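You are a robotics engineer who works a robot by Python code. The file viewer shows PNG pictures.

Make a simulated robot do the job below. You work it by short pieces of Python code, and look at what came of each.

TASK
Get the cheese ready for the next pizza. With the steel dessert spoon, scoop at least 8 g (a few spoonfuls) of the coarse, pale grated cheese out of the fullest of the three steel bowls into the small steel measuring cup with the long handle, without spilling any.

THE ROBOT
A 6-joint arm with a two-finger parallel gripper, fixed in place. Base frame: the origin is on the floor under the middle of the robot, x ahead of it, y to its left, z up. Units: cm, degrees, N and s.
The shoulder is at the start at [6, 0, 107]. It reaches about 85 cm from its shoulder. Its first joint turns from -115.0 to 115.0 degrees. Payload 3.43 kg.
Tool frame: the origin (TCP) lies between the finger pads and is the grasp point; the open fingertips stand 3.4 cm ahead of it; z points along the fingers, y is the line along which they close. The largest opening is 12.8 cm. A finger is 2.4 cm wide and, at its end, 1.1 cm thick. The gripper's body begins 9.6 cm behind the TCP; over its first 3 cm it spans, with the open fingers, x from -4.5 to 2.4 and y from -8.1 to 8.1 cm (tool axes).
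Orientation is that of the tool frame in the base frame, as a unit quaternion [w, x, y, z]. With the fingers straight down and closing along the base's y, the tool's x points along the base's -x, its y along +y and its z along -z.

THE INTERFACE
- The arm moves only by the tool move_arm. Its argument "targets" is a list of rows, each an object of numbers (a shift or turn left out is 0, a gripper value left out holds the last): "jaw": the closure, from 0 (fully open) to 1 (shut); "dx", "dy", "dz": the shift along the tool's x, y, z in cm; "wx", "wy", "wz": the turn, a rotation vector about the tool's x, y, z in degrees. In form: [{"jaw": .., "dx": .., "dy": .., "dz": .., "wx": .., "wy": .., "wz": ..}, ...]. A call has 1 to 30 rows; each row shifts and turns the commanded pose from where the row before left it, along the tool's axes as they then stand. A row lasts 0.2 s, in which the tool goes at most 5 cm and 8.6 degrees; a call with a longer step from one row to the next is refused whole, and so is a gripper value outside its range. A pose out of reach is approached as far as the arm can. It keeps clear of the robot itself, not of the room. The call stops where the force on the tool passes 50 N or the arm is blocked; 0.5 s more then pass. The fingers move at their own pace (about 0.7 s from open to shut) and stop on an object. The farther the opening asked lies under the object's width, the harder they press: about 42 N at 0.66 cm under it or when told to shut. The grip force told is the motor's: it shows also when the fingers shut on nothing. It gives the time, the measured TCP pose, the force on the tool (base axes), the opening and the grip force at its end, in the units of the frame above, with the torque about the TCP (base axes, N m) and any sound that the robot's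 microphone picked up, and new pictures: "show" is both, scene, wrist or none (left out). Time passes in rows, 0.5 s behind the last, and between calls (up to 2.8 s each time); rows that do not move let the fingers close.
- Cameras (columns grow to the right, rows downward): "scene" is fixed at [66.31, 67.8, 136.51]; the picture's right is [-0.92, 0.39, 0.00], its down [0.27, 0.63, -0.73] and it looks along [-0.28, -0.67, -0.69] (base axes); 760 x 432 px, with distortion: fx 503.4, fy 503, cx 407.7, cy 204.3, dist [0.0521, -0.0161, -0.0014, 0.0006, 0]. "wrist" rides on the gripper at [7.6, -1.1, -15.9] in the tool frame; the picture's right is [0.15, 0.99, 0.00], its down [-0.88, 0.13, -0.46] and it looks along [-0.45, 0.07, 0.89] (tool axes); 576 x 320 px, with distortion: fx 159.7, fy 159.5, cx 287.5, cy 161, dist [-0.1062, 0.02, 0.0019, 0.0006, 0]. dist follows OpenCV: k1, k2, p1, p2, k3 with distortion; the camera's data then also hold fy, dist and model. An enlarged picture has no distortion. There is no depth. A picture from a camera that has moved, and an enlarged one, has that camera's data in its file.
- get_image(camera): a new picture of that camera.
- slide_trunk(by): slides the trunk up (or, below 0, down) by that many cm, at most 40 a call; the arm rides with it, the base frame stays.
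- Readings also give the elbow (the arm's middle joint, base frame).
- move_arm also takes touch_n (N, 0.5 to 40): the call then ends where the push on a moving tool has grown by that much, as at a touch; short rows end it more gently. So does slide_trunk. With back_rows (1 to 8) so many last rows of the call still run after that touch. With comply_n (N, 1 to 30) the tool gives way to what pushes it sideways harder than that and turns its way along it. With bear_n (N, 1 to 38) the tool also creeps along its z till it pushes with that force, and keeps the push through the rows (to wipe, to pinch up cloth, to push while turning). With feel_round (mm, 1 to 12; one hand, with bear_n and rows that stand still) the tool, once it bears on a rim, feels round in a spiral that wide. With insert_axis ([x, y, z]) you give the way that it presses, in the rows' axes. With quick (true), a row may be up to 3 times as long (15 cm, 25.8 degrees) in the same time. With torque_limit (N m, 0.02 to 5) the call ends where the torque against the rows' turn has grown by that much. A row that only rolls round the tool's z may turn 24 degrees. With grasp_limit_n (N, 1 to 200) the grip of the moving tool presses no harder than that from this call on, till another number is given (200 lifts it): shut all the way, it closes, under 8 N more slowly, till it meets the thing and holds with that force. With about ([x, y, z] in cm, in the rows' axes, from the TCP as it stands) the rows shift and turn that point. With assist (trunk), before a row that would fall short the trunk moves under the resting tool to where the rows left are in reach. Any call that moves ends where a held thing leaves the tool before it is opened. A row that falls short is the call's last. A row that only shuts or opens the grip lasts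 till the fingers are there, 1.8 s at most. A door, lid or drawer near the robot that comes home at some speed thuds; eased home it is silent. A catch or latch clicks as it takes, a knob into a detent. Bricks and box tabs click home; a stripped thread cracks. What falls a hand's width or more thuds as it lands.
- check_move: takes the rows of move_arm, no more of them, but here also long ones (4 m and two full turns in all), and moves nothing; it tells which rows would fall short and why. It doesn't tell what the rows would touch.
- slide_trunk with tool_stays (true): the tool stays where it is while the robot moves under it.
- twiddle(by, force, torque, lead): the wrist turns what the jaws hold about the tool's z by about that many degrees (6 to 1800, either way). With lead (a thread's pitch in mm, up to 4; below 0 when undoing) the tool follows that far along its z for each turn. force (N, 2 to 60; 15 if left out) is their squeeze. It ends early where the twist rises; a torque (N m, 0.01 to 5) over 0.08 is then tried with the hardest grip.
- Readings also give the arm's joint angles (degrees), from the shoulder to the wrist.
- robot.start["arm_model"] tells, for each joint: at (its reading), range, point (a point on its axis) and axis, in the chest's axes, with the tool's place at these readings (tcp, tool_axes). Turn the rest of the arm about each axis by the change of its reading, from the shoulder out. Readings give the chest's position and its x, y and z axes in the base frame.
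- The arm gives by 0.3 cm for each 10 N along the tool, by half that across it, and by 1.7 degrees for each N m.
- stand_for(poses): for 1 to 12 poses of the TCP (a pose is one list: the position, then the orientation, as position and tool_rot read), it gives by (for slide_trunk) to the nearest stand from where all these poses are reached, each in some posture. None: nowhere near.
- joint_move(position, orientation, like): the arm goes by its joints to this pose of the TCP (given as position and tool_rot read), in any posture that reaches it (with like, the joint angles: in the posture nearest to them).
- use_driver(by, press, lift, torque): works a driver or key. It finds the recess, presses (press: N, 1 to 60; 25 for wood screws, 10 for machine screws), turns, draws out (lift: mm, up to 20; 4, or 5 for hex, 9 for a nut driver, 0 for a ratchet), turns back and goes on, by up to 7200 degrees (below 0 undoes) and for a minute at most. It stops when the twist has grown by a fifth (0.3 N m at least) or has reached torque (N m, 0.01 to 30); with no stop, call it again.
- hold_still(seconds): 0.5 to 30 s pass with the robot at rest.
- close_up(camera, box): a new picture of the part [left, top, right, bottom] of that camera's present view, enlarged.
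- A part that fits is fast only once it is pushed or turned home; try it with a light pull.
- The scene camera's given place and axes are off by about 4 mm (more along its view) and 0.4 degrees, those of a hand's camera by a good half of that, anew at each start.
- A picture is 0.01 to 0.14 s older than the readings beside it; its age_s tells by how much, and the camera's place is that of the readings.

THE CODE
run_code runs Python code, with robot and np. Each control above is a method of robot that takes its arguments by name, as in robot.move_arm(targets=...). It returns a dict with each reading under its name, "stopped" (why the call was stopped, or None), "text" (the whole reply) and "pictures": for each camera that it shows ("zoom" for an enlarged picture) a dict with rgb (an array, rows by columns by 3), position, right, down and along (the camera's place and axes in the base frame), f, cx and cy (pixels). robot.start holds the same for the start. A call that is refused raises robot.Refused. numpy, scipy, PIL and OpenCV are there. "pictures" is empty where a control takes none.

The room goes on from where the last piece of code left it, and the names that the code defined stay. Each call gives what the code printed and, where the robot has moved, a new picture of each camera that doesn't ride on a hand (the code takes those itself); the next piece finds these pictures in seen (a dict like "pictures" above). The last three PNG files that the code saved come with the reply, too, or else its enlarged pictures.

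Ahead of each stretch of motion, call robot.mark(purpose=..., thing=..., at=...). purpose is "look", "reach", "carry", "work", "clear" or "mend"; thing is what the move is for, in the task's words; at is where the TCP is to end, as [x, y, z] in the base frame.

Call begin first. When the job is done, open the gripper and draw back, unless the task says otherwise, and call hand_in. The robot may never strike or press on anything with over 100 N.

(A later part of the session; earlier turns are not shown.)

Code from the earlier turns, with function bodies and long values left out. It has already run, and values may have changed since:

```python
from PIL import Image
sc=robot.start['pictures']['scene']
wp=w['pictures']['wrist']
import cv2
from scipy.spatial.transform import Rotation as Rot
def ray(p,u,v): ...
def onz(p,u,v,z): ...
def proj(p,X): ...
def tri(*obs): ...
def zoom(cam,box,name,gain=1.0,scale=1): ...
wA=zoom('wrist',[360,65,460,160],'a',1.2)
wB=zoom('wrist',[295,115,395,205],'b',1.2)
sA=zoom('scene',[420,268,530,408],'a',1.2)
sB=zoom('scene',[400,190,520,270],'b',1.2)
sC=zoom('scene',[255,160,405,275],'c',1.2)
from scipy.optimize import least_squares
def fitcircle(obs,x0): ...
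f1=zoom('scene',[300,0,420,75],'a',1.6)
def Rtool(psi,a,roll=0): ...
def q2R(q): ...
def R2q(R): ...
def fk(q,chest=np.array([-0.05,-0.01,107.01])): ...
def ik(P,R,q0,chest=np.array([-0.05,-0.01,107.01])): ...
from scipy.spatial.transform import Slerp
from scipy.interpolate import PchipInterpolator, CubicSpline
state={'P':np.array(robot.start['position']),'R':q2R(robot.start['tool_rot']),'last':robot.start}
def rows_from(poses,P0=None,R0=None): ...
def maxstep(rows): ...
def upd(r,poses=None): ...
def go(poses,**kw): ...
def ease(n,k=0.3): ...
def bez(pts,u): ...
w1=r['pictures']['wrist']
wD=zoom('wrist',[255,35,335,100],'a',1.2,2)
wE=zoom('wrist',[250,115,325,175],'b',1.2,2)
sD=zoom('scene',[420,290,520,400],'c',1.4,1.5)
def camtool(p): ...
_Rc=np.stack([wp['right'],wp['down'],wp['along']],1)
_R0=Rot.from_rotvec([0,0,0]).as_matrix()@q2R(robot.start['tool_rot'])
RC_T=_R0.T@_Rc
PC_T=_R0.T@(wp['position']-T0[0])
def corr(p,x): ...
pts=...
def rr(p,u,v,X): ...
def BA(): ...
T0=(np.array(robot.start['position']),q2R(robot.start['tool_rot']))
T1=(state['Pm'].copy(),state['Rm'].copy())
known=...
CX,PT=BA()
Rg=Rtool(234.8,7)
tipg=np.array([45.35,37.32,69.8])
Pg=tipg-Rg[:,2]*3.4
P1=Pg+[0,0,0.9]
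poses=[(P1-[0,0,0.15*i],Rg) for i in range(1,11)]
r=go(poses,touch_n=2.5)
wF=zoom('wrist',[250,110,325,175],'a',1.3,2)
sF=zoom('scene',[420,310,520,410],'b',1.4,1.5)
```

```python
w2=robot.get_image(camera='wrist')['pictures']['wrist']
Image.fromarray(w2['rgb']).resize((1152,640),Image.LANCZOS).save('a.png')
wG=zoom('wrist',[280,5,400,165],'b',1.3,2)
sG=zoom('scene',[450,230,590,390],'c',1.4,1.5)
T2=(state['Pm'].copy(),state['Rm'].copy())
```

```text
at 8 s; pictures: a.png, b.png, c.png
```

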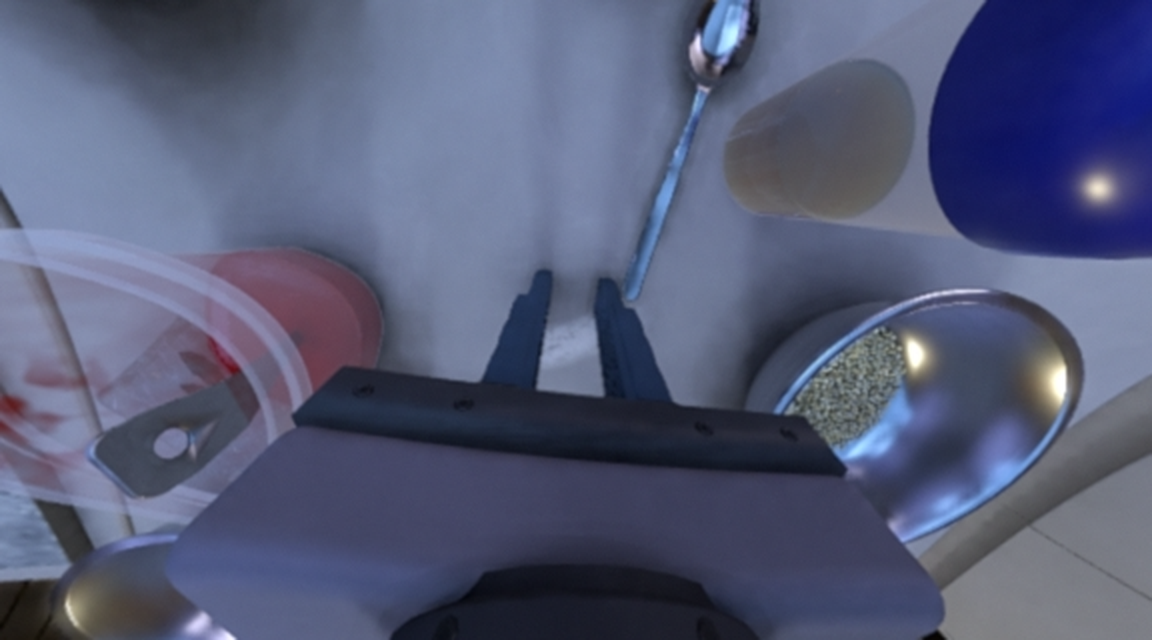

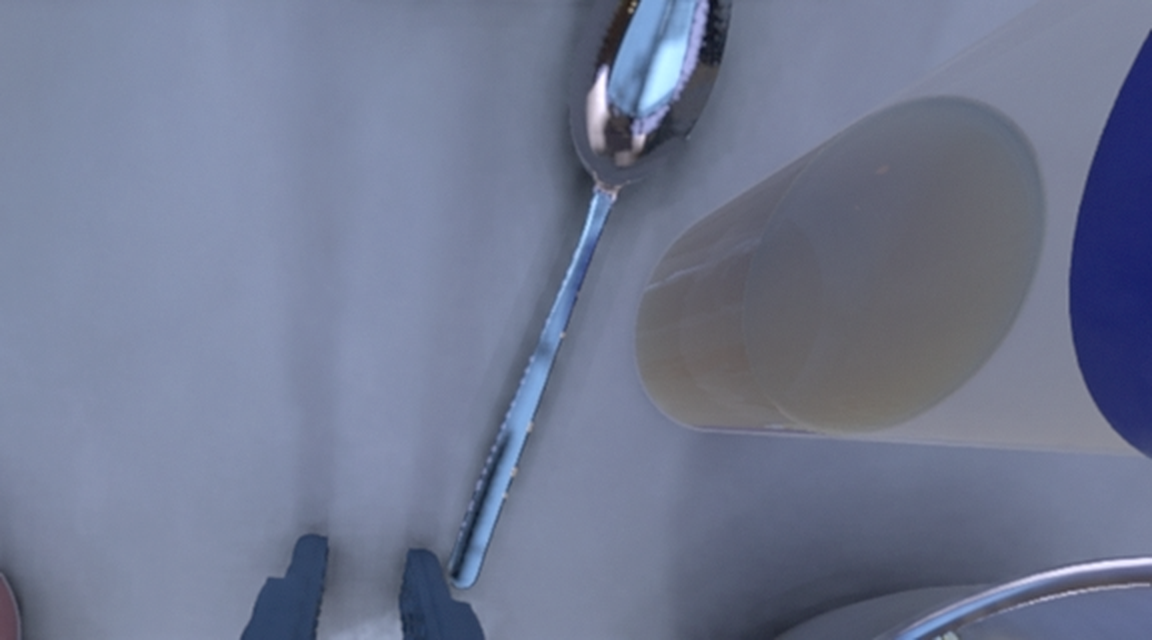

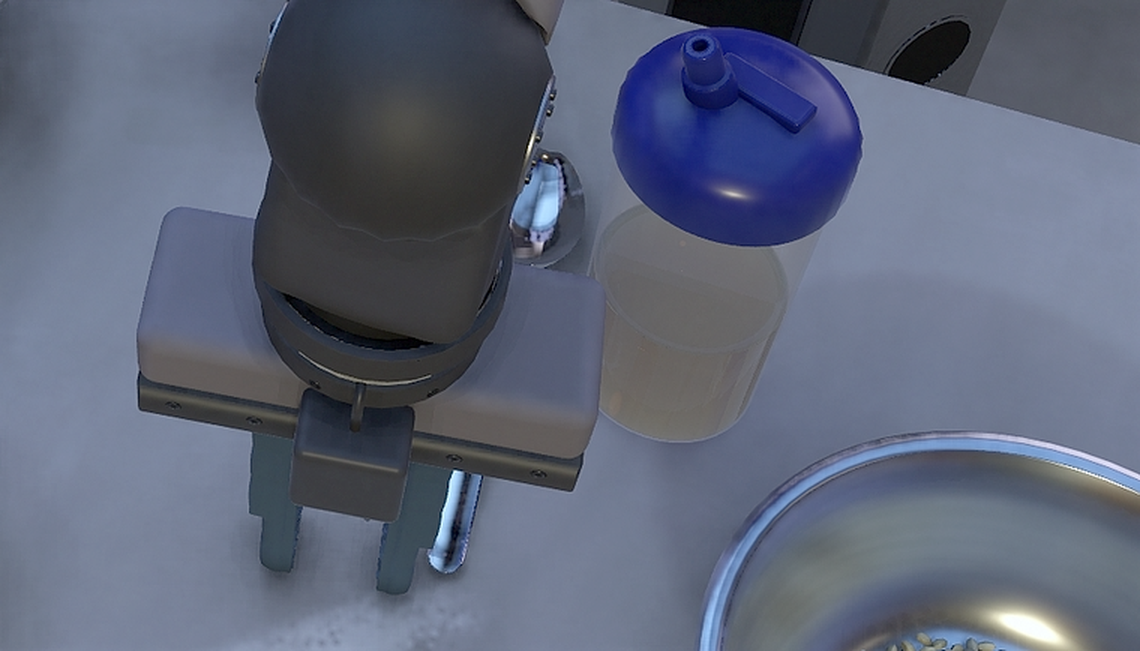

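```python
pts.update({'end2':[(wF,838/2,399/2),(sF,691/1.5,398/1.5),(wG,462/2,589/2),(sG,444/1.5,574/1.5)],
 'nozzle':[(sG,702/1.5,45/1.5),(w1,888/2,127/2)]})
known+=[(wF,T2,[1.2,-1.425,3.4],469/2,254/2),(wF,T2,[1.2,1.425,3.4],697/2,287/2),(sF,T2,[-1.2,-1.425,3.4],447/1.5,394/1.5),(sF,T2,[-1.2,1.425,3.4],585/1.5,423/1.5)]
ZC={'end':70.25,'end2':70.25}
def BA(verbose=False):
    names=list(pts);X0=np.concatenate([tri(*pts[n])[0] for n in names])
    def res(x):
        r=[x[:3]/np.array([.4,.4,.6]),x[3:6]/.4,x[6:9]/.2,x[9:12]/.25]
        for i,n in enumerate(names):
            for p,u,v in pts[n]: r.append(rr(corr(p,x),u,v,x[12+3*i:15+3*i])/.12)
        for p,T,l,u,v in known: r.append(rr(corr(p,x),u,v,T[0]+T[1]@np.array(l))/.15)
        for i,n in enumerate(names):
            if n in ZC: r.append([0,0,(x[14+3*i]-ZC[n])/.1])
        return np.concatenate(r)
    s=least_squares(res,np.r_[np.zeros(12),X0]);
    print(s.x[:6],s.x[6:12]);print(np.linalg.norm(s.fun[12:].reshape(-1,3),axis=1)*.12)
    return s.x[:12],{n:s.x[12+3*i:15+3*i] for i,n in enumerate(names)}
CX,PT=BA();print(PT)
C=lambda p:corr(p,CX)
neck2=onz(C(wG),606/2,186/2,PT['neck'][2]);print(neck2,np.linalg.norm(neck2-PT['end2']),np.linalg.norm(PT['neck']-PT['end']))
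d=neck2-PT['end2'];psi2=np.degrees(np.arctan2(d[1],d[0]))%360;print(psi2)
print('cap',fitcircle([(C(sG),[(612/1.5,130/1.5),(862/1.5,145/1.5),(750/1.5,246/1.5),(660/1.5,212/1.5),(830/1.5,212/1.5)]),(C(w1),[(753/2,150/2),(835/2,232/2),(945/2,110/2),(880/2,41/2),(790/2,78/2),(910/2,190/2)]),(C(w2),[(930/2,150/2),(965/2,240/2),(985/2,5/2),(1100/2,257/2)])],[31,35,84,4]))
print('base',fitcircle([(C(sG),[(600/1.5,410/1.5),(675/1.5,441/1.5),(745/1.5,412/1.5)]),(C(wG),[(637/2,340/2),(680/2,425/2),(660/2,255/2)])],[31,35,70,3]))
```

```text
[-0.24  0.45  0.11 -0.08 -0.01  0.21] [ 0.14 -0.07 -0.15 -0.16  0.11  0.16]
[0.04 0.14 0.05 0.04 0.06 0.08 0.11 0.2  0.31 0.14 0.01 0.01 0.04 0.04
 0.03 0.06 0.07 0.02 0.08 0.08 0.1  0.07 0.12 0.13 0.04 0.04 0.16 0.09
 0.11 0.03 0.1  0.07 0.03]
{'end': array([47.87, 40.8 , 70.19]), 'neck': array([40.68, 30.48, 71.71]), 'tip': array([36.97, 25.39, 71.26]), 'htip': array([42.68, 10.96, 74.89]), 'hroot': array([35.95, 15.26, 74.86]), 'end2': array([42.46, 39.55, 70.23]), 'nozzle': array([32.52, 34.55, 87.78])}
[34.14 30.07 71.71] 12.697209634922723 12.673173628768078
228.73185476975598
cap (array([30.57, 35.27, 83.35,  4.36]), array([-0.26, -0.31,  0.19,  0.11, -0.45,  0.02, -0.31,  0.71, -0.17,
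       -0.44,  0.27,  0.41,  0.17,  0.22, -0.18]))
base (array([30.76, 35.32, 70.5 ,  3.43]), array([ 0.03,  0.02, -0.02, -0.09,  0.02,  0.05]))
at 8 s; pictures: none, as the robot has not moved
```

```python
wH=zoom('wrist',[305,95,350,155],'a',1.3,2)
wI=zoom('wrist',[320,35,370,100],'b',1.3,2)
e2=PT['end2'];s2=np.array([np.cos(np.radians(psi2)),np.sin(np.radians(psi2)),0]);n2=np.array([s2[1],-s2[0],0])
for nm,p in(('a',wH),('b',wI)):
    im=np.array(Image.open(nm+'.png')).copy()
    for L in np.arange(0,13.1,1):
        for dz,col in((0,(255,0,0)),(0.6,(0,255,0))):
            X=e2+s2*L;X[2]=70.23+L*1.48/12.6+dz
            u,v=proj(C(p),X)[0]*2
            cv2.circle(im,(int(round(u)),int(round(v))),2,col,-1)
    Image.fromarray(im).save(nm+'.png')
```

```text
at 8 s; pictures: a.png, b.png
```

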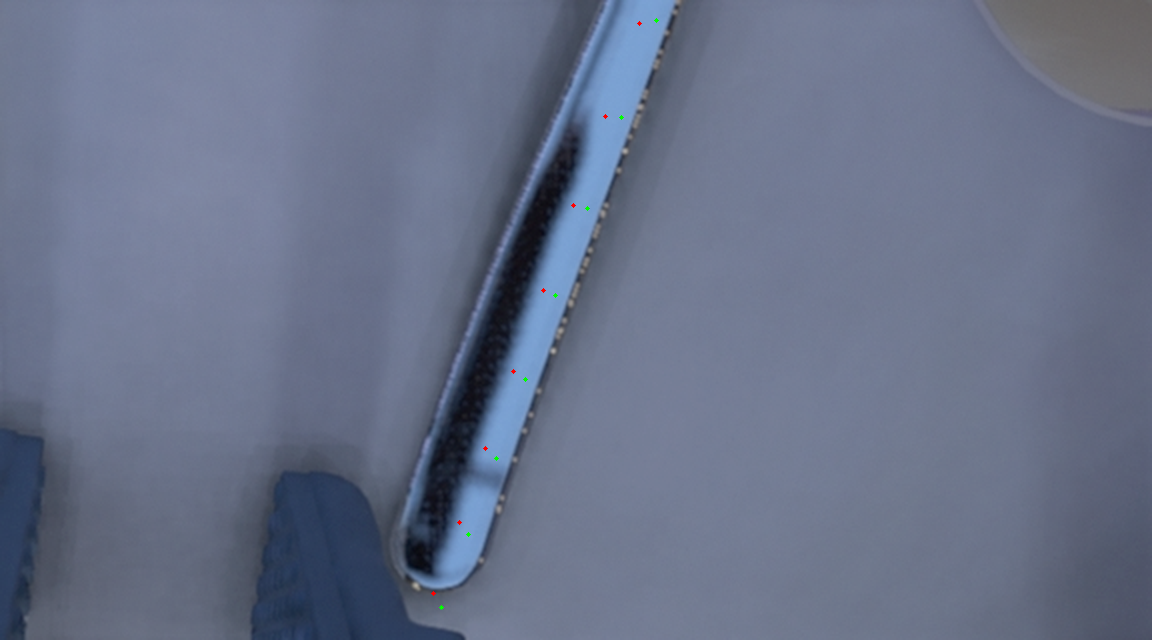

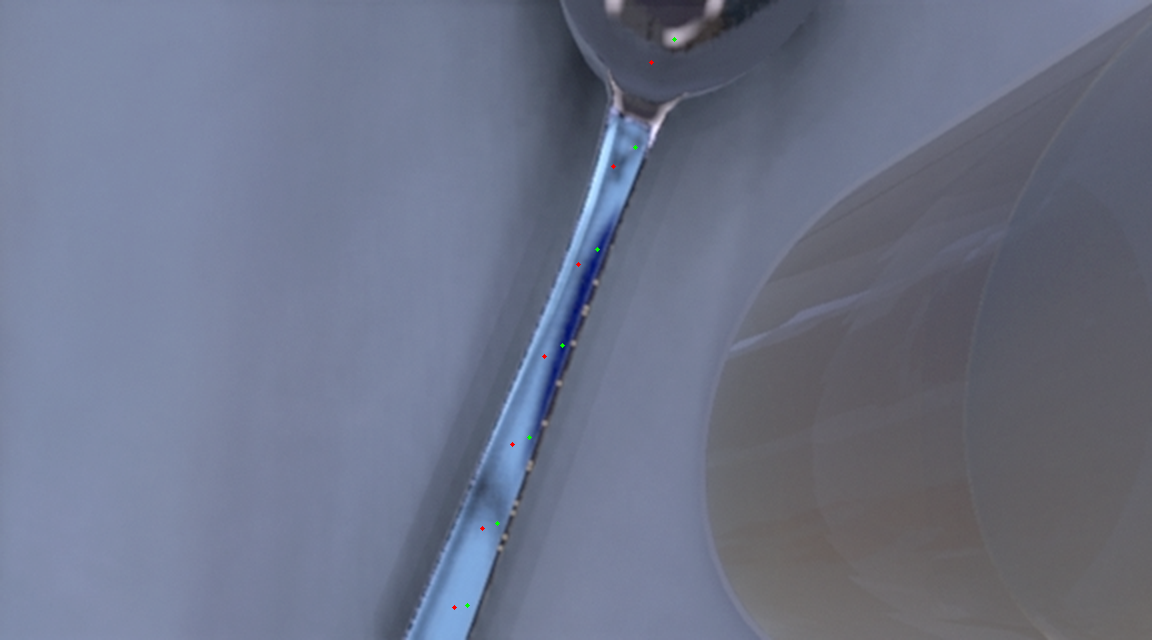

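```python
Rg=Rtool(psi2,9);tipg=e2+s2*4.3
Pg=tipg-Rg[:,2]*3.4;Pg[2]=73.68
P0=state['P'].copy()
sl=Slerp([0,1],Rot.from_matrix([state['R'],Rg]))
poses=[(bez([P0,P0+[0,0,3.2],(P0+Pg)/2+[0,0,3.2],Pg+[0,0,3.2],Pg+[0,0,2],Pg],u),sl(min(1,u*1.3)).as_matrix(),0.78) for u in ease(11,.35)]
for p in poses: print(p[0])
robot.mark(purpose='mend',thing='steel dessert spoon',at=Pg.tolist())
r=go(poses,show='wrist')
Image.fromarray(r['pictures']['wrist']['rgb']).resize((1152,640),Image.LANCZOS).save('a.png')
wF=zoom('wrist',[250,110,325,175],'b',1.3,2)
sF=zoom('scene',[460,290,570,400],'c',1.4,1.5)
```

```text
[45.6  37.56 73.83]
[45.48 37.54 74.61]
[44.9  37.45 75.59]
[43.79 37.29 76.27]
[42.51 37.1  76.5 ]
[41.36 36.92 76.36]
[40.53 36.8  75.9 ]
[40.1  36.74 75.16]
[39.98 36.72 74.34]
[39.98 36.72 73.81]
[39.97 36.72 73.68]
t 10.8 stop None pos [39.87, 36.94, 73.63] err [-0.1   0.22 -0.05] [-0.07  0.04  0.02] F [-0.7, 0.5, 0.1] M [0.0, -0.01, -0.01] open 2.85 0.1 q [-47.4, 66.9, 0.0, 63.6, -0.1, 58.4, -1.2] []
at 11 s; pictures: scene, a.png, b.png, c.png
```

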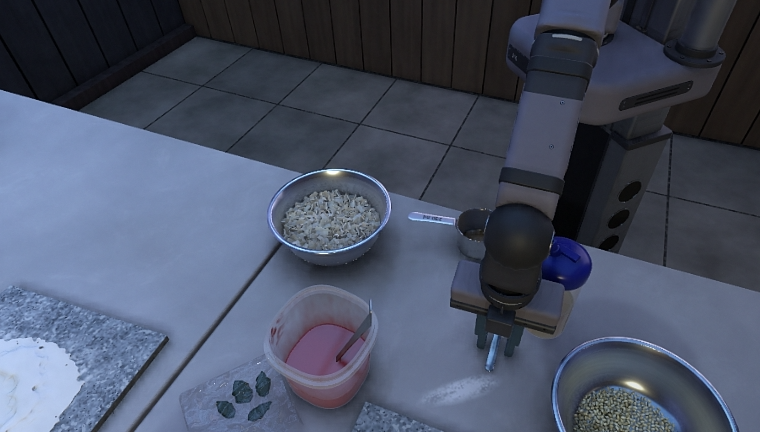

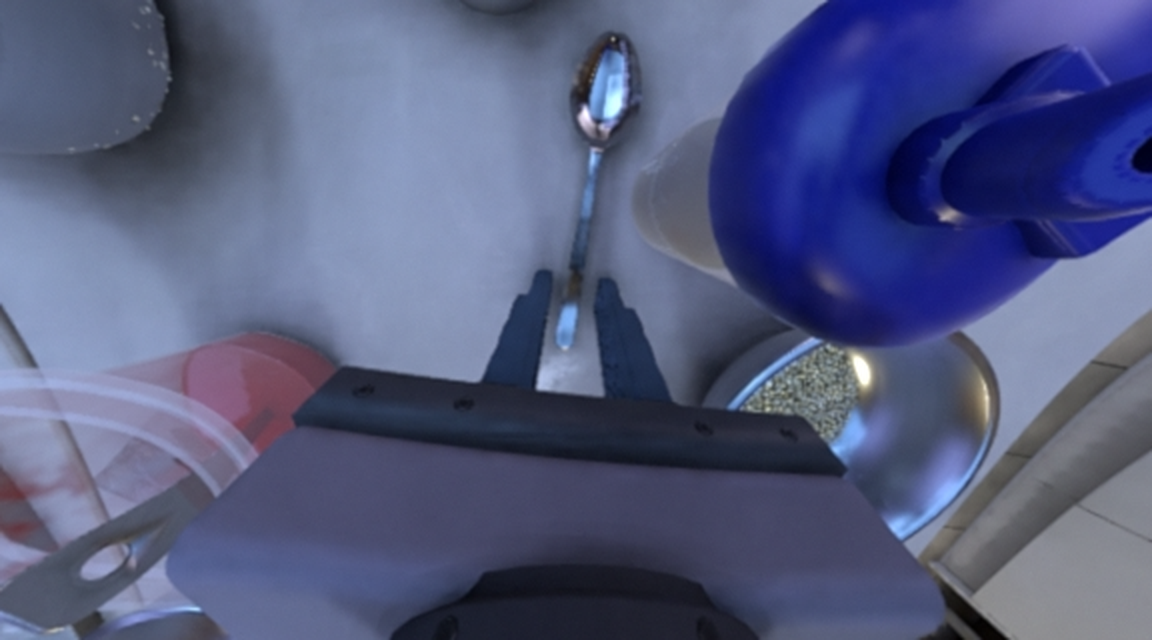

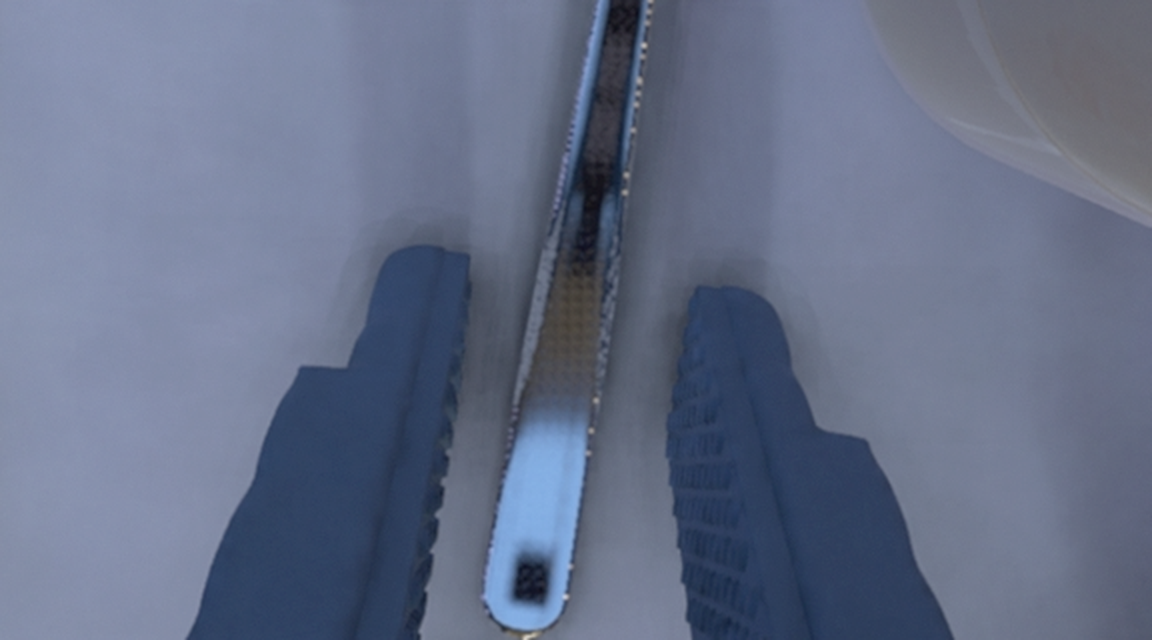

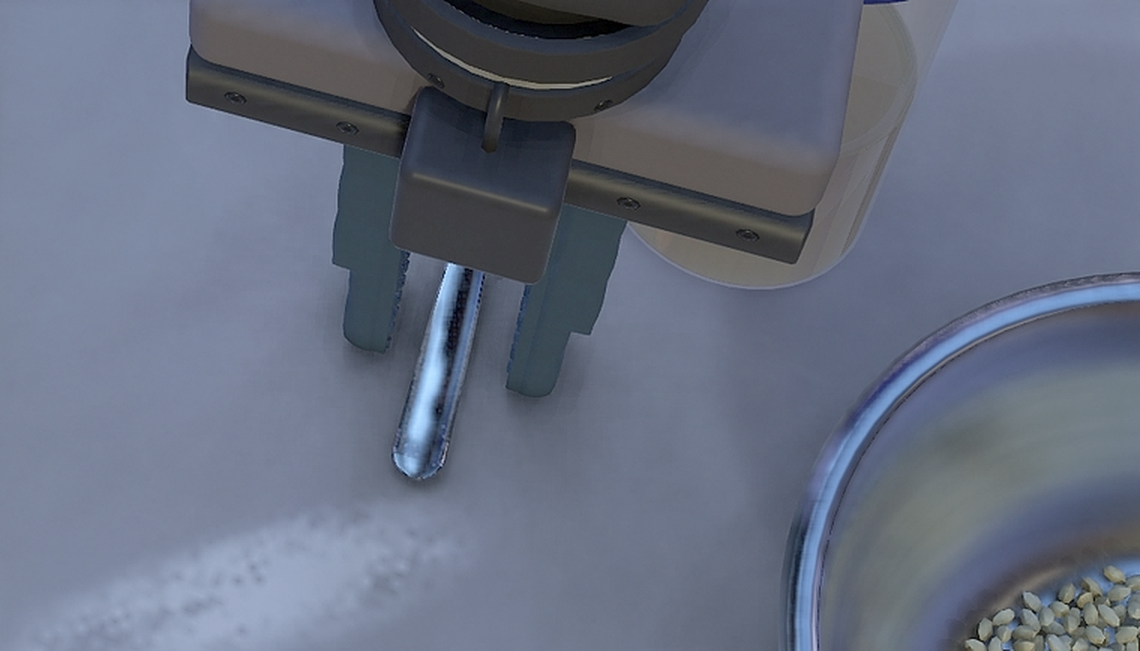

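```python
robot.mark(purpose='reach',thing='steel dessert spoon',at=state['P'].tolist())
r=go([(state['P'],state['R'],1.0)],show='wrist');print(r['text'])
T3=(state['Pm'].copy(),state['Rm'].copy());Tgrasp=(state['P'].copy(),state['R'].copy())
w3=r['pictures']['wrist']
wJ=zoom('wrist',[265,10,340,85],'a',1.3,2)
wK=zoom('wrist',[250,115,325,180],'b',1.3,2)
sK=zoom('scene',[460,310,530,385],'c',1.6,1.5)
```

```text
t 11.4 stop None pos [39.88, 36.95, 73.63] err [-0.09  0.23 -0.05] [-0.07  0.04  0.02] F [0.1, -0.3, 0.1] M [-0.04, -0.04, -0.01] open 1.04 42.0 q [-47.4, 66.9, 0.0, 63.6, -0.1, 58.4, -1.2] []
t: 11.4
position: [39.88, 36.95, 73.63]
tool_rot: [-0.072, -0.411, 0.908, -0.032]
wrist_force: [0.1, -0.3, 0.1]
mean force: [0.04, -0.05, -0.29]
moment: [-0.04, -0.04, -0.01]
opening: 1.04
gripper_force: 42.0
joint angles: [-47.4, 66.9, 0.0, 63.6, -0.1, 58.4, -1.2]
elbow: [25.4, 21.31, 115.51]
joints allow a turn about the tool's z of: [170.0, -170.0]
trunk travel left (down, up): [-75.0, 24.0]
chest position: [-0.05, -0.01, 107.01]
chest axes: [[1.0, 0.0, 0.0], [0.0, 1.0, 0.0], [0.0, 0.0, 1.0]]
at 11 s; pictures: scene, a.png, b.png, c.png
```

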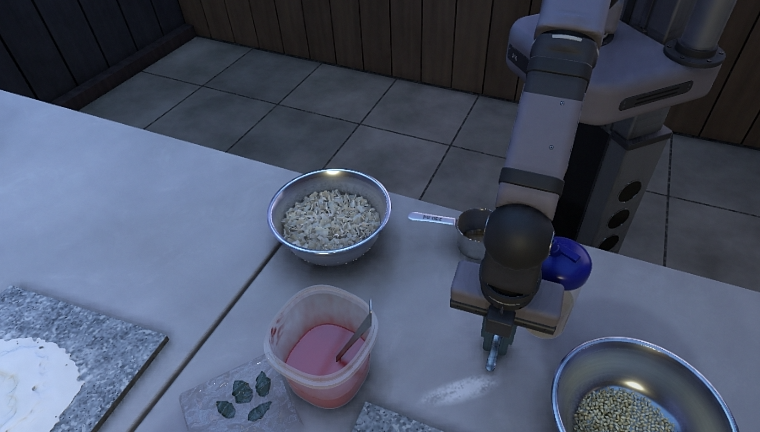

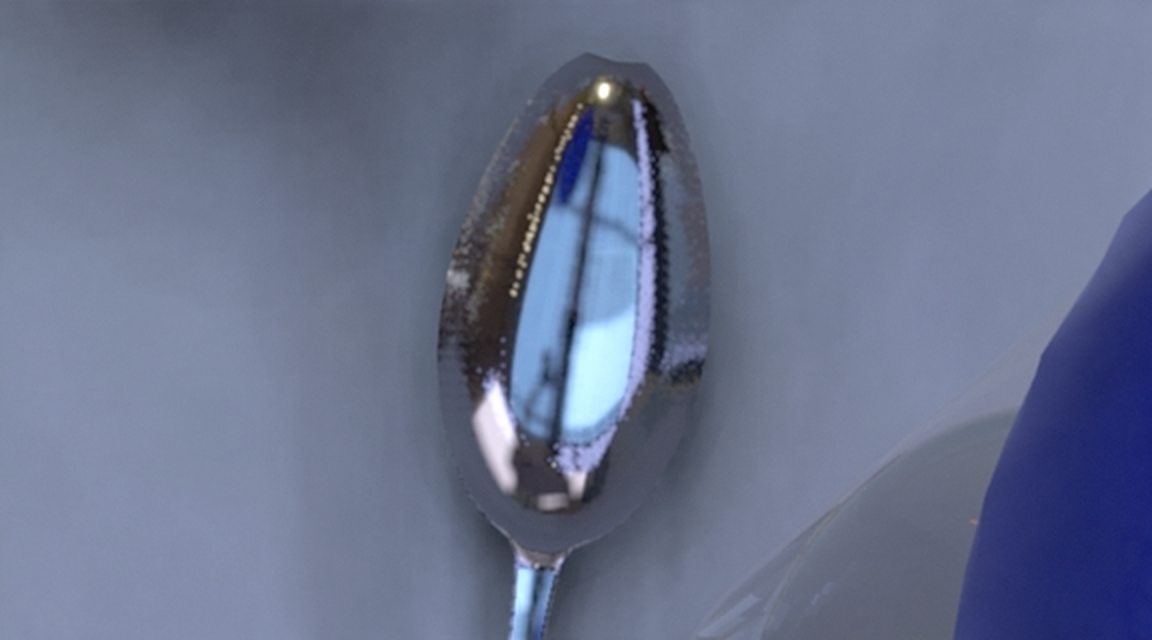

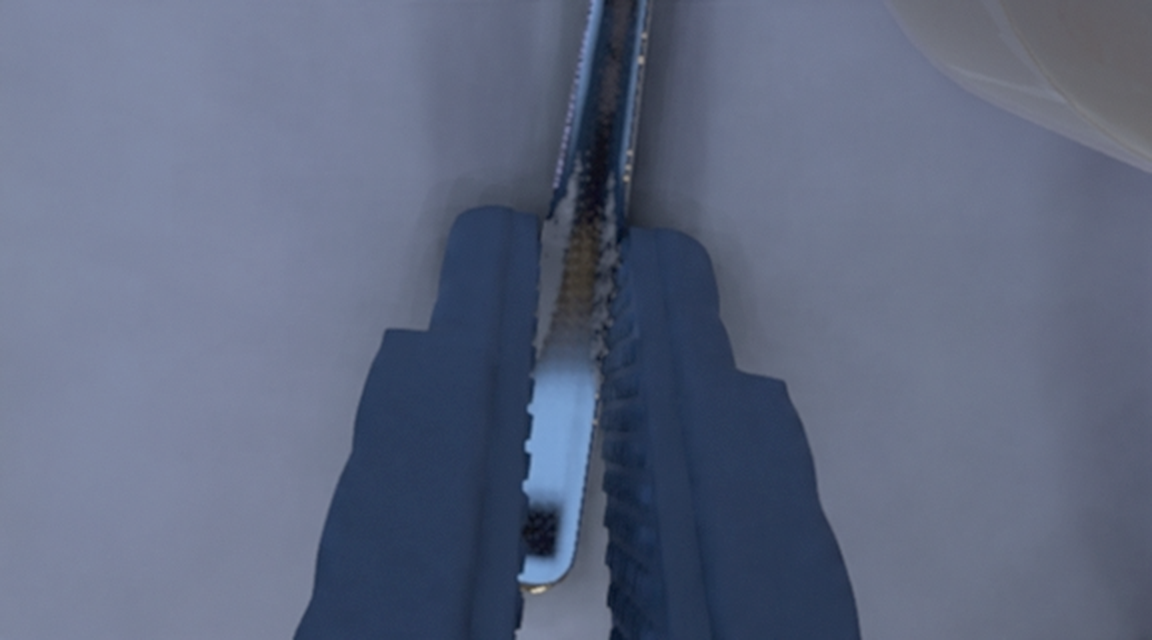

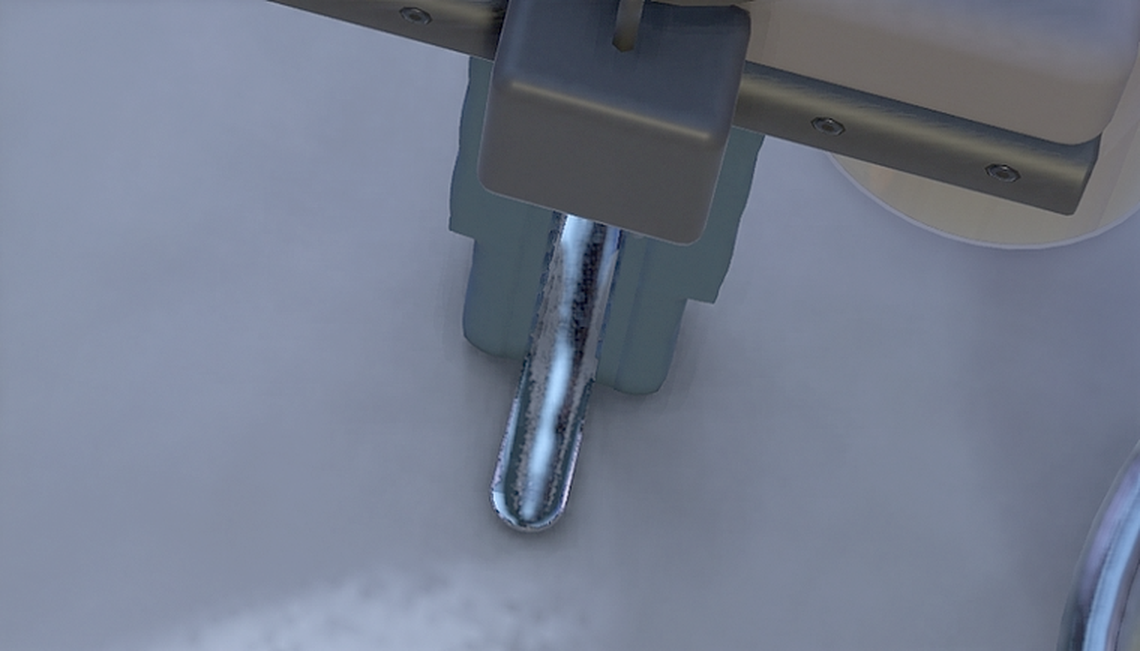

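```python
tl=lambda T,X:T[1].T@(np.array(X)-T[0])
tipW=onz(C(wJ),617/2,58/2,71.26);neckW=onz(C(wJ),541/2,553/2,71.7)
lW=onz(C(wJ),439/2,335/2,71.35);rW=onz(C(wJ),706/2,365/2,71.35);endW=onz(C(wK),533/2,592/2,70.23)
print(tipW,neckW,endW,np.linalg.norm(lW-rW),np.linalg.norm(tipW-neckW),np.linalg.norm(tipW-endW))
for n,X in(('tip',tipW),('neck',neckW),('l',lW),('r',rW),('end',endW)): print(n,tl(T3,X),tl(Tgrasp,X))
cupf=fitcircle([(C(sB),[(364,185),(490,98),(620,200),(495,283),(400,248),(400,122),(580,130),(590,252)]),(C(wA),[(288,48),(321,82),(255,158),(217,125),(238,73),(300,131)])],[37,10,80,4]);print('cup',cupf)
print('cup base',fitcircle([(C(sB),[(367,305),(400,352),(485,379),(555,360),(585,325)]),(C(wA),[(189,105),(203,78),(198,135)])],[32,17,70,4]))
bowlf=fitcircle([(C(sC),[(142,215),(390,31),(610,175),(360,352),(200,100),(550,70),(540,291),(200,316)]),(C(wB),[(145,195),(285,69),(397,165),(250,286),(190,105),(360,92),(175,255)]),(C(w1),[(200/2,90/2),(280/2,62/2),(322/2,5/2),(100/2,66/2)])],[50,-5,80,9]);print('bowl',bowlf)
# cheese level by plane-sweep correlation
def ortho(p,z,cx,cy,h,res=0.05,gray=True):
    g=np.arange(-h,h,res);X,Y=np.meshgrid(cx+g,cy-g)
    uv=proj(p,np.stack([X.ravel(),Y.ravel(),np.full(X.size,z)],1)).reshape(*X.shape,2).astype(np.float32)
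    a=p['rgb'].astype(np.float32)
    if gray:a=a.mean(2)
    return cv2.remap(a,uv[...,0],uv[...,1],cv2.INTER_LINEAR)
for z in (73.5,74,74.5,75,75.5):
    print(z,'edge',[np.round(np.hypot(*(onz(C(sC),u,v,z)[:2]-bowlf[0][:2])),1) for u,v in[(200,235),(250,165),(330,120),(405,113),(500,140),(560,205)]],[np.round(np.hypot(*(onz(C(wB),u,v,z)[:2]-bowlf[0][:2])),1) for u,v in[(350,145),(320,95),(240,248),(185,228)]])
```

```text
[29.82 25.46 71.26] [33.93 30.04 71.7 ] [42.35 39.61 70.23] 3.9179100714798176 6.1729405118319 18.92742280037259
tip [14.71 -0.02  4.74] [14.59  0.21  4.76]
neck [ 8.7  -0.09  3.34] [8.58 0.14 3.36]
l [11.22 -1.99  4.09] [11.1  -1.76  4.12]
r [11.44  1.92  4.13] [11.32  2.15  4.15]
end [-4.12 -0.1   2.79] [-4.23  0.13  2.82]
cup (array([32.31, 17.79, 75.02,  3.96]), array([-0.03,  0.07,  0.04,  0.07,  0.01, -0.07,  0.05, -0.07, -0.01,
       -0.03,  0.11, -0.03, -0.03, -0.09]))
cup base (array([32.27, 17.86, 70.01,  3.52]), array([ 0.11,  0.07, -0.03, -0.04,  0.03,  0.02,  0.01, -0.17]))
bowl (array([55.04,  6.21, 77.34, 10.37]), array([-0.05,  0.09,  0.04, -0.17,  0.04,  0.14, -0.14,  0.06,  0.05,
       -0.09, -0.12, -0.  ,  0.07, -0.28, -0.3 , -0.06,  0.12,  0.32,
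        0.28]))
73.5 edge [np.float64(8.7), np.float64(8.7), np.float64(9.0), np.float64(8.7), np.float64(8.3), np.float64(8.2)] [np.float64(8.2), np.float64(8.1), np.float64(8.9), np.float64(8.8)]
74 edge [np.float64(8.5), np.float64(8.3), np.float64(8.5), np.float64(8.2), np.float64(7.9), np.float64(8.1)] [np.float64(8.0), np.float64(8.1), np.float64(8.5), np.float64(8.6)]
74.5 edge [np.float64(8.3), np.float64(7.8), np.float64(7.9), np.float64(7.6), np.float64(7.5), np.float64(8.1)] [np.float64(7.8), np.float64(8.1), np.float64(8.2), np.float64(8.5)]
75 edge [np.float64(8.2), np.float64(7.4), np.float64(7.3), np.float64(7.1), np.float64(7.2), np.float64(8.1)] [np.float64(7.6), np.float64(8.2), np.float64(7.8), np.float64(8.3)]
75.5 edge [np.float64(8.1), np.float64(7.1), np.float64(6.8), np.float64(6.5), np.float64(6.8), np.float64(8.1)] [np.float64(7.5), np.float64(8.3), np.float64(7.5), np.float64(8.2)]
at 11 s; pictures: none, as the robot has not moved
```

```python
BOWL=np.array([55.04,6.21]);CUP=np.array([32.3,17.8])
from scipy.ndimage import gaussian_filter as gf
def sweep(pa,pb,c,h=1.6,zs=np.arange(72.5,77,0.1)):
    best=[]
    for z in zs:
        a=ortho(pa,z,*c,h+.3);b=ortho(pb,z,*c,h+.3)
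        a=gf(a,1.5)-gf(a,12);b=gf(b,1.5)-gf(b,12)
        m=cv2.matchTemplate(a,b[4:-4,4:-4],cv2.TM_CCOEFF_NORMED)
        best.append(m[:,:].max() if False else m[4,:].max())
    i=int(np.argmax(best));return round(zs[i],1),round(float(best[i]),2)
for c in [(55,1.5),(53,2),(57,2),(59,3),(51,3),(50,8),(51,10),(56,3)]: print(c,sweep(C(sC),C(wB),c))
a=np.hstack([ortho(C(sC),74.3,*BOWL,11,0.04,False),ortho(C(wB),74.3,*BOWL,11,0.04,False)])
Image.fromarray((255*(a/255)**.8).astype(np.uint8)).save('a.png')
```

```text
(55, 1.5) (np.float64(73.7), 0.59)
(53, 2) (np.float64(73.4), 0.35)
(57, 2) (np.float64(73.7), 0.47)
(59, 3) (np.float64(73.6), 0.33)
(51, 3) (np.float64(73.1), 0.36)
(50, 8) (np.float64(73.0), 0.25)
(51, 10) (np.float64(73.1), 0.24)
(56, 3) (np.float64(73.6), 0.46)
at 11 s; pictures: a.png
```

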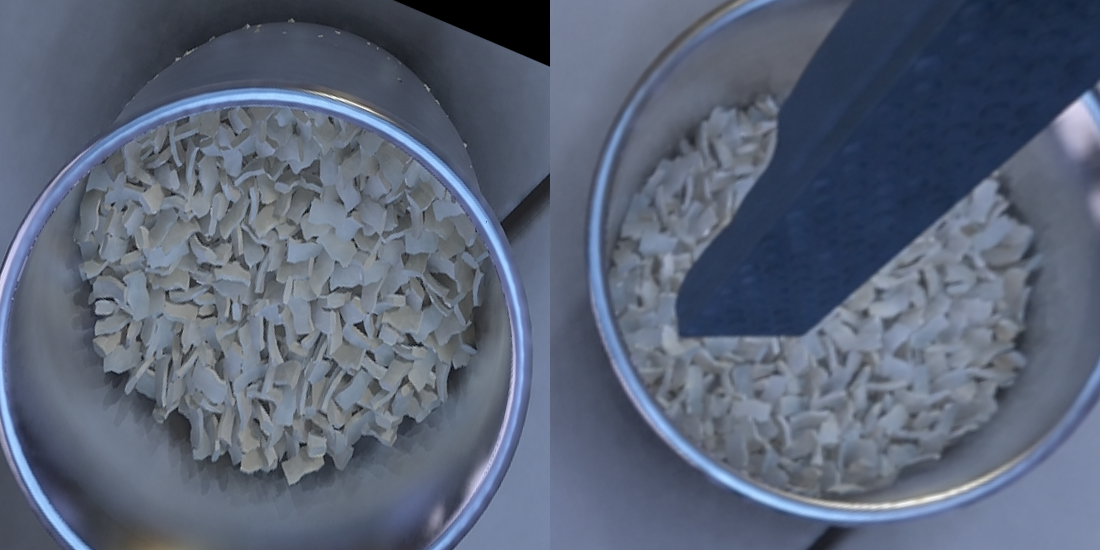

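```python
TIP=np.array([14.65,0.08,4.75])
Rrest=Rtool(0,9)
def sp2t(s,y,z): # spoon coords (s ahead of tip, y, z up; resting pose) -> tool
    return TIP+Rrest.T@np.array([s,y,z])
SP=[sp2t(s,0,z) for s,z in[(0,0),(-.7,-.45),(-1.5,-.75),(-2.5,-1.05),(-3.5,-1.15),(-4.5,-.95),(-5.5,-.4),(-6.15,.1)]]
SP+=[sp2t(s,y*k,0) for s,y in[(-.3,.7),(-1,1.2),(-2,1.7),(-3.5,1.97),(-5,1.5)] for k in(1,-1)]
HD=[sp2t(s,k*.6,np.interp(-s,[6.15,8,18.9],[.1,.3,-1.15])) for s in np.arange(-18.9,-6.2,.4) for k in (1,-1)]
FG=[[x,y,z] for x in(-1.2,-.6,0,.6,1.2) for y in(-1.7,0,1.7) for z in(3.4,2.5,1,0)]+[[x,y,z] for x in(-1.2,1.2) for y in(-2.6,2.6) for z in(0,-3,-6)]
BD=[[x,y,z] for x in(-2.6,2.6) for y in np.linspace(-8.3,8.3,9) for z in(-9.6,-12.6,-16)]+[[-4.5,y,-9.6] for y in(-2,2)]
CM=[[x,y,z] for x in(5.5,9.5) for y in(-3.4,1.2) for z in(-15,-19)]
PARTS={'bowl':np.array(SP),'handle':np.array(HD),'fing':np.array(FG),'body':np.array(BD),'cam':np.array(CM)}
def dcyl(X,c,r,top):
    dr=np.hypot(X[:,0]-c[0],X[:,1]-c[1])-r;dz=X[:,2]-top
    return np.where((dr>0)&(dz>0),np.hypot(dr,dz),np.maximum(dr,dz))
def dprof(X,c,prof):
    r=np.hypot(X[:,0]-c[0],X[:,1]-c[1]);pr=np.array(prof)
    t=np.concatenate([np.linspace(a,b,20) for a,b in zip(pr[:-1],pr[1:])])
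    return np.hypot(r[:,None]-t[:,0],X[:,2][:,None]-t[:,1]).min(1)
OB={'bottle':lambda X:np.minimum(dcyl(X,(30.7,35.3),4.4,86),dcyl(X,(32.5,34.55),1,88)),'tub':lambda X:np.minimum(dcyl(X,(62.5,31),8,81.5),dcyl(X,(56.4,31.3),1.5,85)),
'cbowl':lambda X:dprof(X,BOWL,[(0,70.3),(5.2,70.3),(6.8,71.1),(7.8,72.4),(8.5,73.8),(9.5,77.2),(10.0,77.45),(10.4,77.2)]),
'cup':lambda X:dprof(X,CUP,[(0,70.2),(3.6,70.2),(3.9,75.05)]),'bowl2':lambda X:dcyl(X,(30.7,53.7),10.5,77)}
def clear(poses,lim=3):
    out={}
    for i,ps in enumerate(poses):
        for pn,L in PARTS.items():
            X=ps[0]+L@ps[1].T
            for on,f in OB.items():
                d=f(X).min()
                if d<lim and d<out.get((pn,on),(99,))[0]: out[(pn,on)]=(round(float(d),2),i)
    return out
def SPose(tip,psi,phi,roll=0):
    R=Rtool(psi,9-phi)
    if roll:
        ax=R@Rrest.T@np.array([1.,0,0]);R=Rot.from_rotvec(ax*np.radians(roll)).as_matrix()@R
    return (np.array(tip,float)-R@TIP,R)
def hv(psi): return np.array([np.cos(np.radians(psi)),np.sin(np.radians(psi))])
def key(c,psi,u,z,phi,v=0,roll=0):
    h=hv(psi);p=c+u*h+v*np.array([-h[1],h[0]]);return [p[0],p[1],z,psi,phi,roll]
def path(keys,ts,dt=0.2):
    K=np.array(keys,float);ts=np.array(ts,float)
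    f=PchipInterpolator(ts,K);d=f.derivative()(ts);d[0]=0;d[-1]=0
    from scipy.interpolate import CubicHermiteSpline
    f=CubicHermiteSpline(ts,K,d)
    n=int(round((ts[-1]-ts[0])/dt))
    return [SPose(k[:3],*k[3:]) for k in f(ts[0]+dt*np.arange(1,n+1))]
def joints(poses):
    q=np.array(state['last']['joint angles']);out=[]
    for ps in poses:
        q,c=ik(ps[0],ps[1],q,np.array(state['last']['chest position']));out.append(q)
    out=np.array(out);print('qmin',out.min(0),'qmax',out.max(0),'maxstep',np.abs(np.diff(out,axis=0)).max(0));return out
PSI=305
k0=[*(state['P']+state['R']@TIP),psi2,0,0];KREST=k0
kE=key(BOWL,PSI,-3.8,75.3,45)
kk=[k0,[k0[0]+.6,k0[1]-.4,74.5,psi2,0,0],[35,21,79.5,psi2+6,3,0],[45,12.5,81,272,22,0],[51.5,9.8,78.5,299,40,0],kE]
pl=path(kk,[0,.8,1.6,2.6,3.4,4.2]);print(maxstep(rows_from(pl)),clear(pl));joints(pl)
sk=[kE,key(BOWL,PSI,-1,71.9,43),key(BOWL,PSI,2.5,71.4,35),key(BOWL,PSI,5.2,72.1,27),key(BOWL,PSI,5.8,75,18),key(BOWL,PSI,5.2,77.8,8),key(BOWL,PSI,3.5,80.3,0)]
ps=path(sk,[0,1.4,2.6,3.6,4.6,5.2,6]);print(maxstep(rows_from(ps,*pl[-1])),clear(ps));joints(ps)
dk=[sk[-1],key(CUP,PSI,2.6,79.5,0),key(CUP,PSI,1.8,76,15),key(CUP,PSI,1,74.3,40),key(CUP,PSI,0.3,73.8,70)]
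pd=path(dk,[0,3,4,5,6]);print(maxstep(rows_from(pd,*ps[-1])),clear(pd));joints(pd);
```

```text
(np.float64(2.3150557600774655), np.float64(10.153866058672316)) {('bowl', 'bottle'): (1.03, 0), ('handle', 'bottle'): (1.01, 0), ('fing', 'bottle'): (2.55, 0), ('body', 'bottle'): (1.73, 0), ('bowl', 'cup'): (2.63, 4), ('bowl', 'cbowl'): (1.94, 20)}
qmin [ -47.24   30.72   -0.     63.84   -1.5    44.82 -134.87] qmax [ -5.37  66.4    0.   100.    32.09  74.1   -1.33] maxstep [ 5.75  5.75  0.    7.71  7.14  7.46 17.51]
(np.float64(0.8465404137315148), np.float64(3.7198244203846924)) {('bowl', 'cbowl'): (1.1, 12), ('handle', 'cbowl'): (1.27, 18), ('fing', 'cbowl'): (0.84, 18)}
qmin [ -25.4    39.56   -0.     76.72  -13.52   41.27 -136.69] qmax [ -3.67  53.73   0.    98.46  32.05  73.97 -89.47] maxstep [2.56 1.44 0.   2.3  4.52 2.54 5.62]
(np.float64(2.572175996885205), np.float64(7.87636363636365)) {('handle', 'cbowl'): (2.44, 0), ('fing', 'cbowl'): (2.09, 0), ('bowl', 'cbowl'): (1.74, 6), ('handle', 'bottle'): (2.61, 10), ('fing', 'bottle'): (1.6, 12), ('bowl', 'cup'): (1.37, 22), ('handle', 'cup'): (2.83, 20)}
qmin [ -61.68   22.75   -0.     99.01  -15.58   26.86 -158.96] qmax [ -3.12  40.51   0.   129.54  51.19  75.32 -51.31] maxstep [ 6.89  4.84  0.    3.94  9.3   8.58 12.47]
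at 11 s; pictures: none, as the robot has not moved
```

```python
pl=path(kk,[0,.8,1.6,2.9,4.0,4.8]);rows=rows_from(pl);print(maxstep(rows),clear(pl))
robot.mark(purpose='carry',thing='steel dessert spoon',at=pl[-1][0].tolist())
r=go(pl,show='wrist');state['k']=kE
Image.fromarray(r['pictures']['wrist']['rgb']).resize((1152,640),Image.LANCZOS).save('a.png')
wL=zoom('wrist',[265,10,340,85],'b',1.3,2)
sL=zoom('scene',[255,130,465,280],'c',1.4,1.5)
```

```text
(np.float64(2.1256279905940434), np.float64(7.682410200786631)) {('bowl', 'bottle'): (1.03, 0), ('handle', 'bottle'): (1.01, 0), ('fing', 'bottle'): (2.55, 0), ('body', 'bottle'): (1.73, 0), ('bowl', 'cup'): (2.61, 4), ('bowl', 'cbowl'): (1.94, 23)}
t 16.7 stop None pos [47.78, 16.92, 87.56] err [ 0.05  0.13 -0.19] [ 0.12 -0.05 -0.08] F [-0.2, 0.1, 0.4] M [0.0, 0.01, 0.0] open 1.05 41.9 q [-5.4, 48.4, 0.0, 80.4, 32.3, 73.6, -135.2] []
at 17 s; pictures: scene, a.png, b.png, c.png
```

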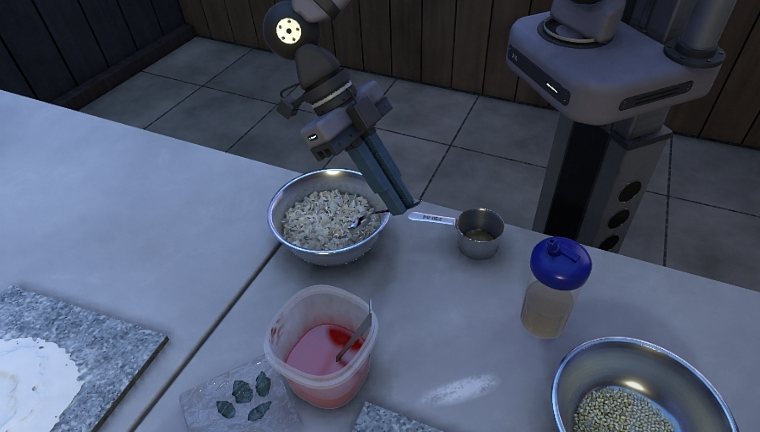

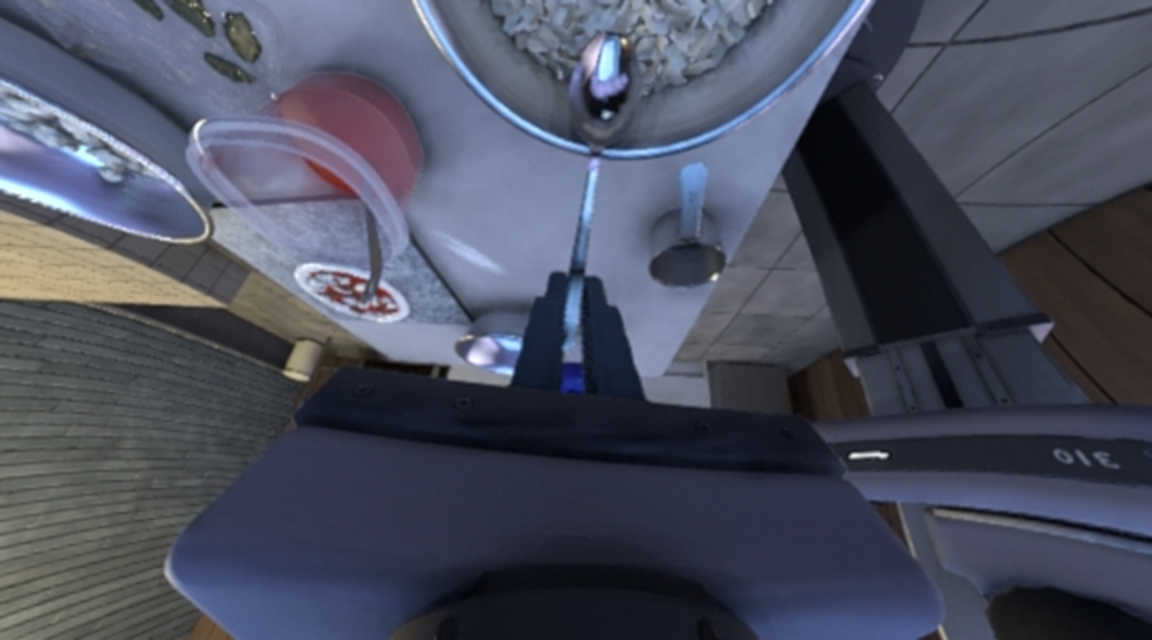

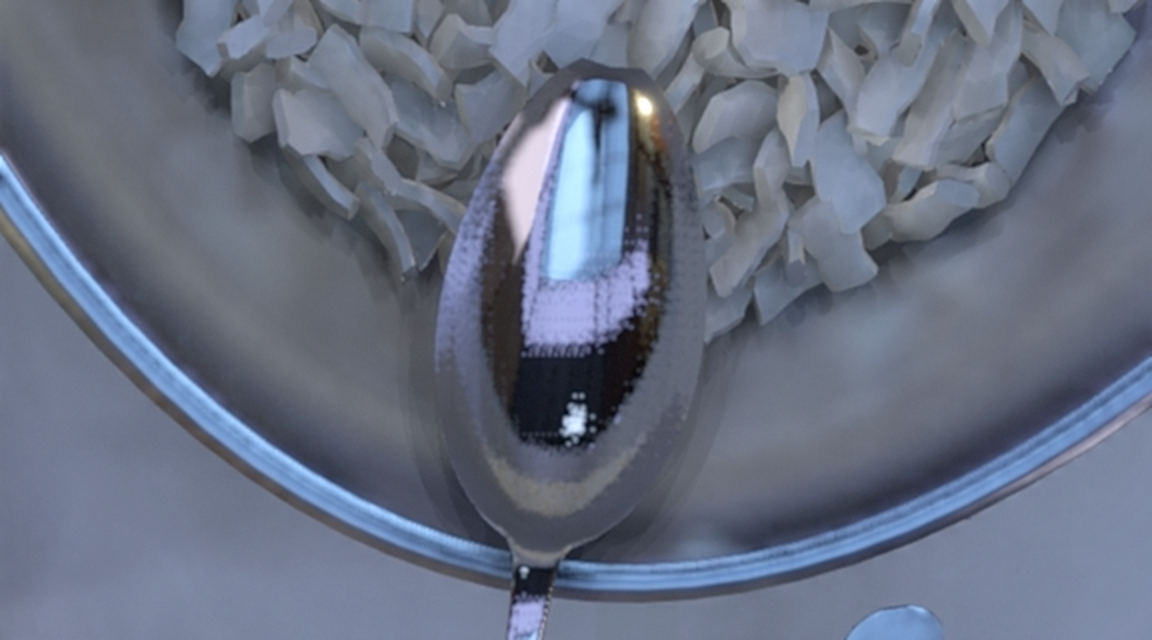

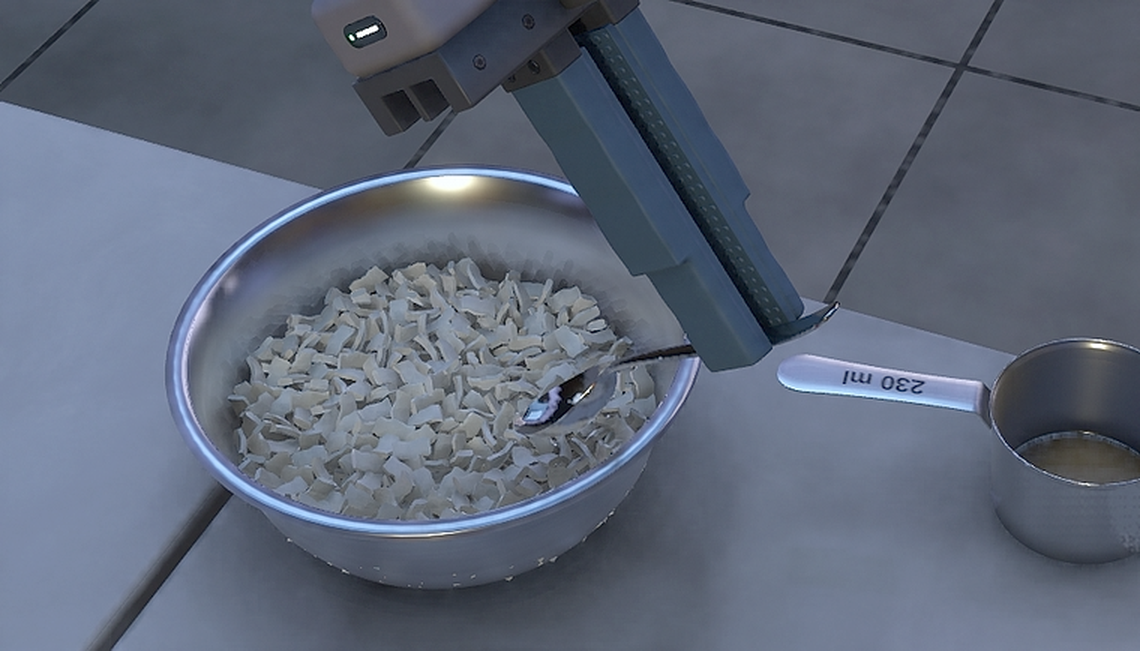

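```python
wM=zoom('wrist',[0,20,130,135],'a',1.3,2)
def overlay(p,T,name,scale=1.5,gain=1.4,extra=[]):
    a=(255*(p['rgb']/255.)**(1/gain)).astype(np.uint8);a=cv2.resize(a,None,fx=scale,fy=scale,interpolation=cv2.INTER_CUBIC)
    for L,col in((PARTS['bowl'],(255,0,0)),(PARTS['handle'][::6],(0,255,0))):
        for u,v in proj(C(p),T[0]+L@T[1].T): cv2.circle(a,(int(u*scale),int(v*scale)),2,col,-1)
    for X in extra:
        u,v=proj(C(p),X)[0];cv2.circle(a,(int(u*scale),int(v*scale)),2,(255,255,0),-1)
    Image.fromarray(a).save(name+'.png')
sM=zoom('scene',[335,180,430,245],'b',1.4,1.5)
overlay(sM,(state['Pm'],state['Rm']),'c')
print(tri((C(sL),519/1.5,427/1.5),(C(wL),613/2,64/2)),state['Pm']+state['Rm']@TIP,kE)
```

```text
(array([52.96,  9.41, 74.49]), [0.02, 0.02]) [52.93  9.48 75.1 ] [np.float64(52.86040954186603), np.float64(9.322777768298169), 75.3, 305, 45, 0]
at 17 s; pictures: a.png, b.png, c.png
```

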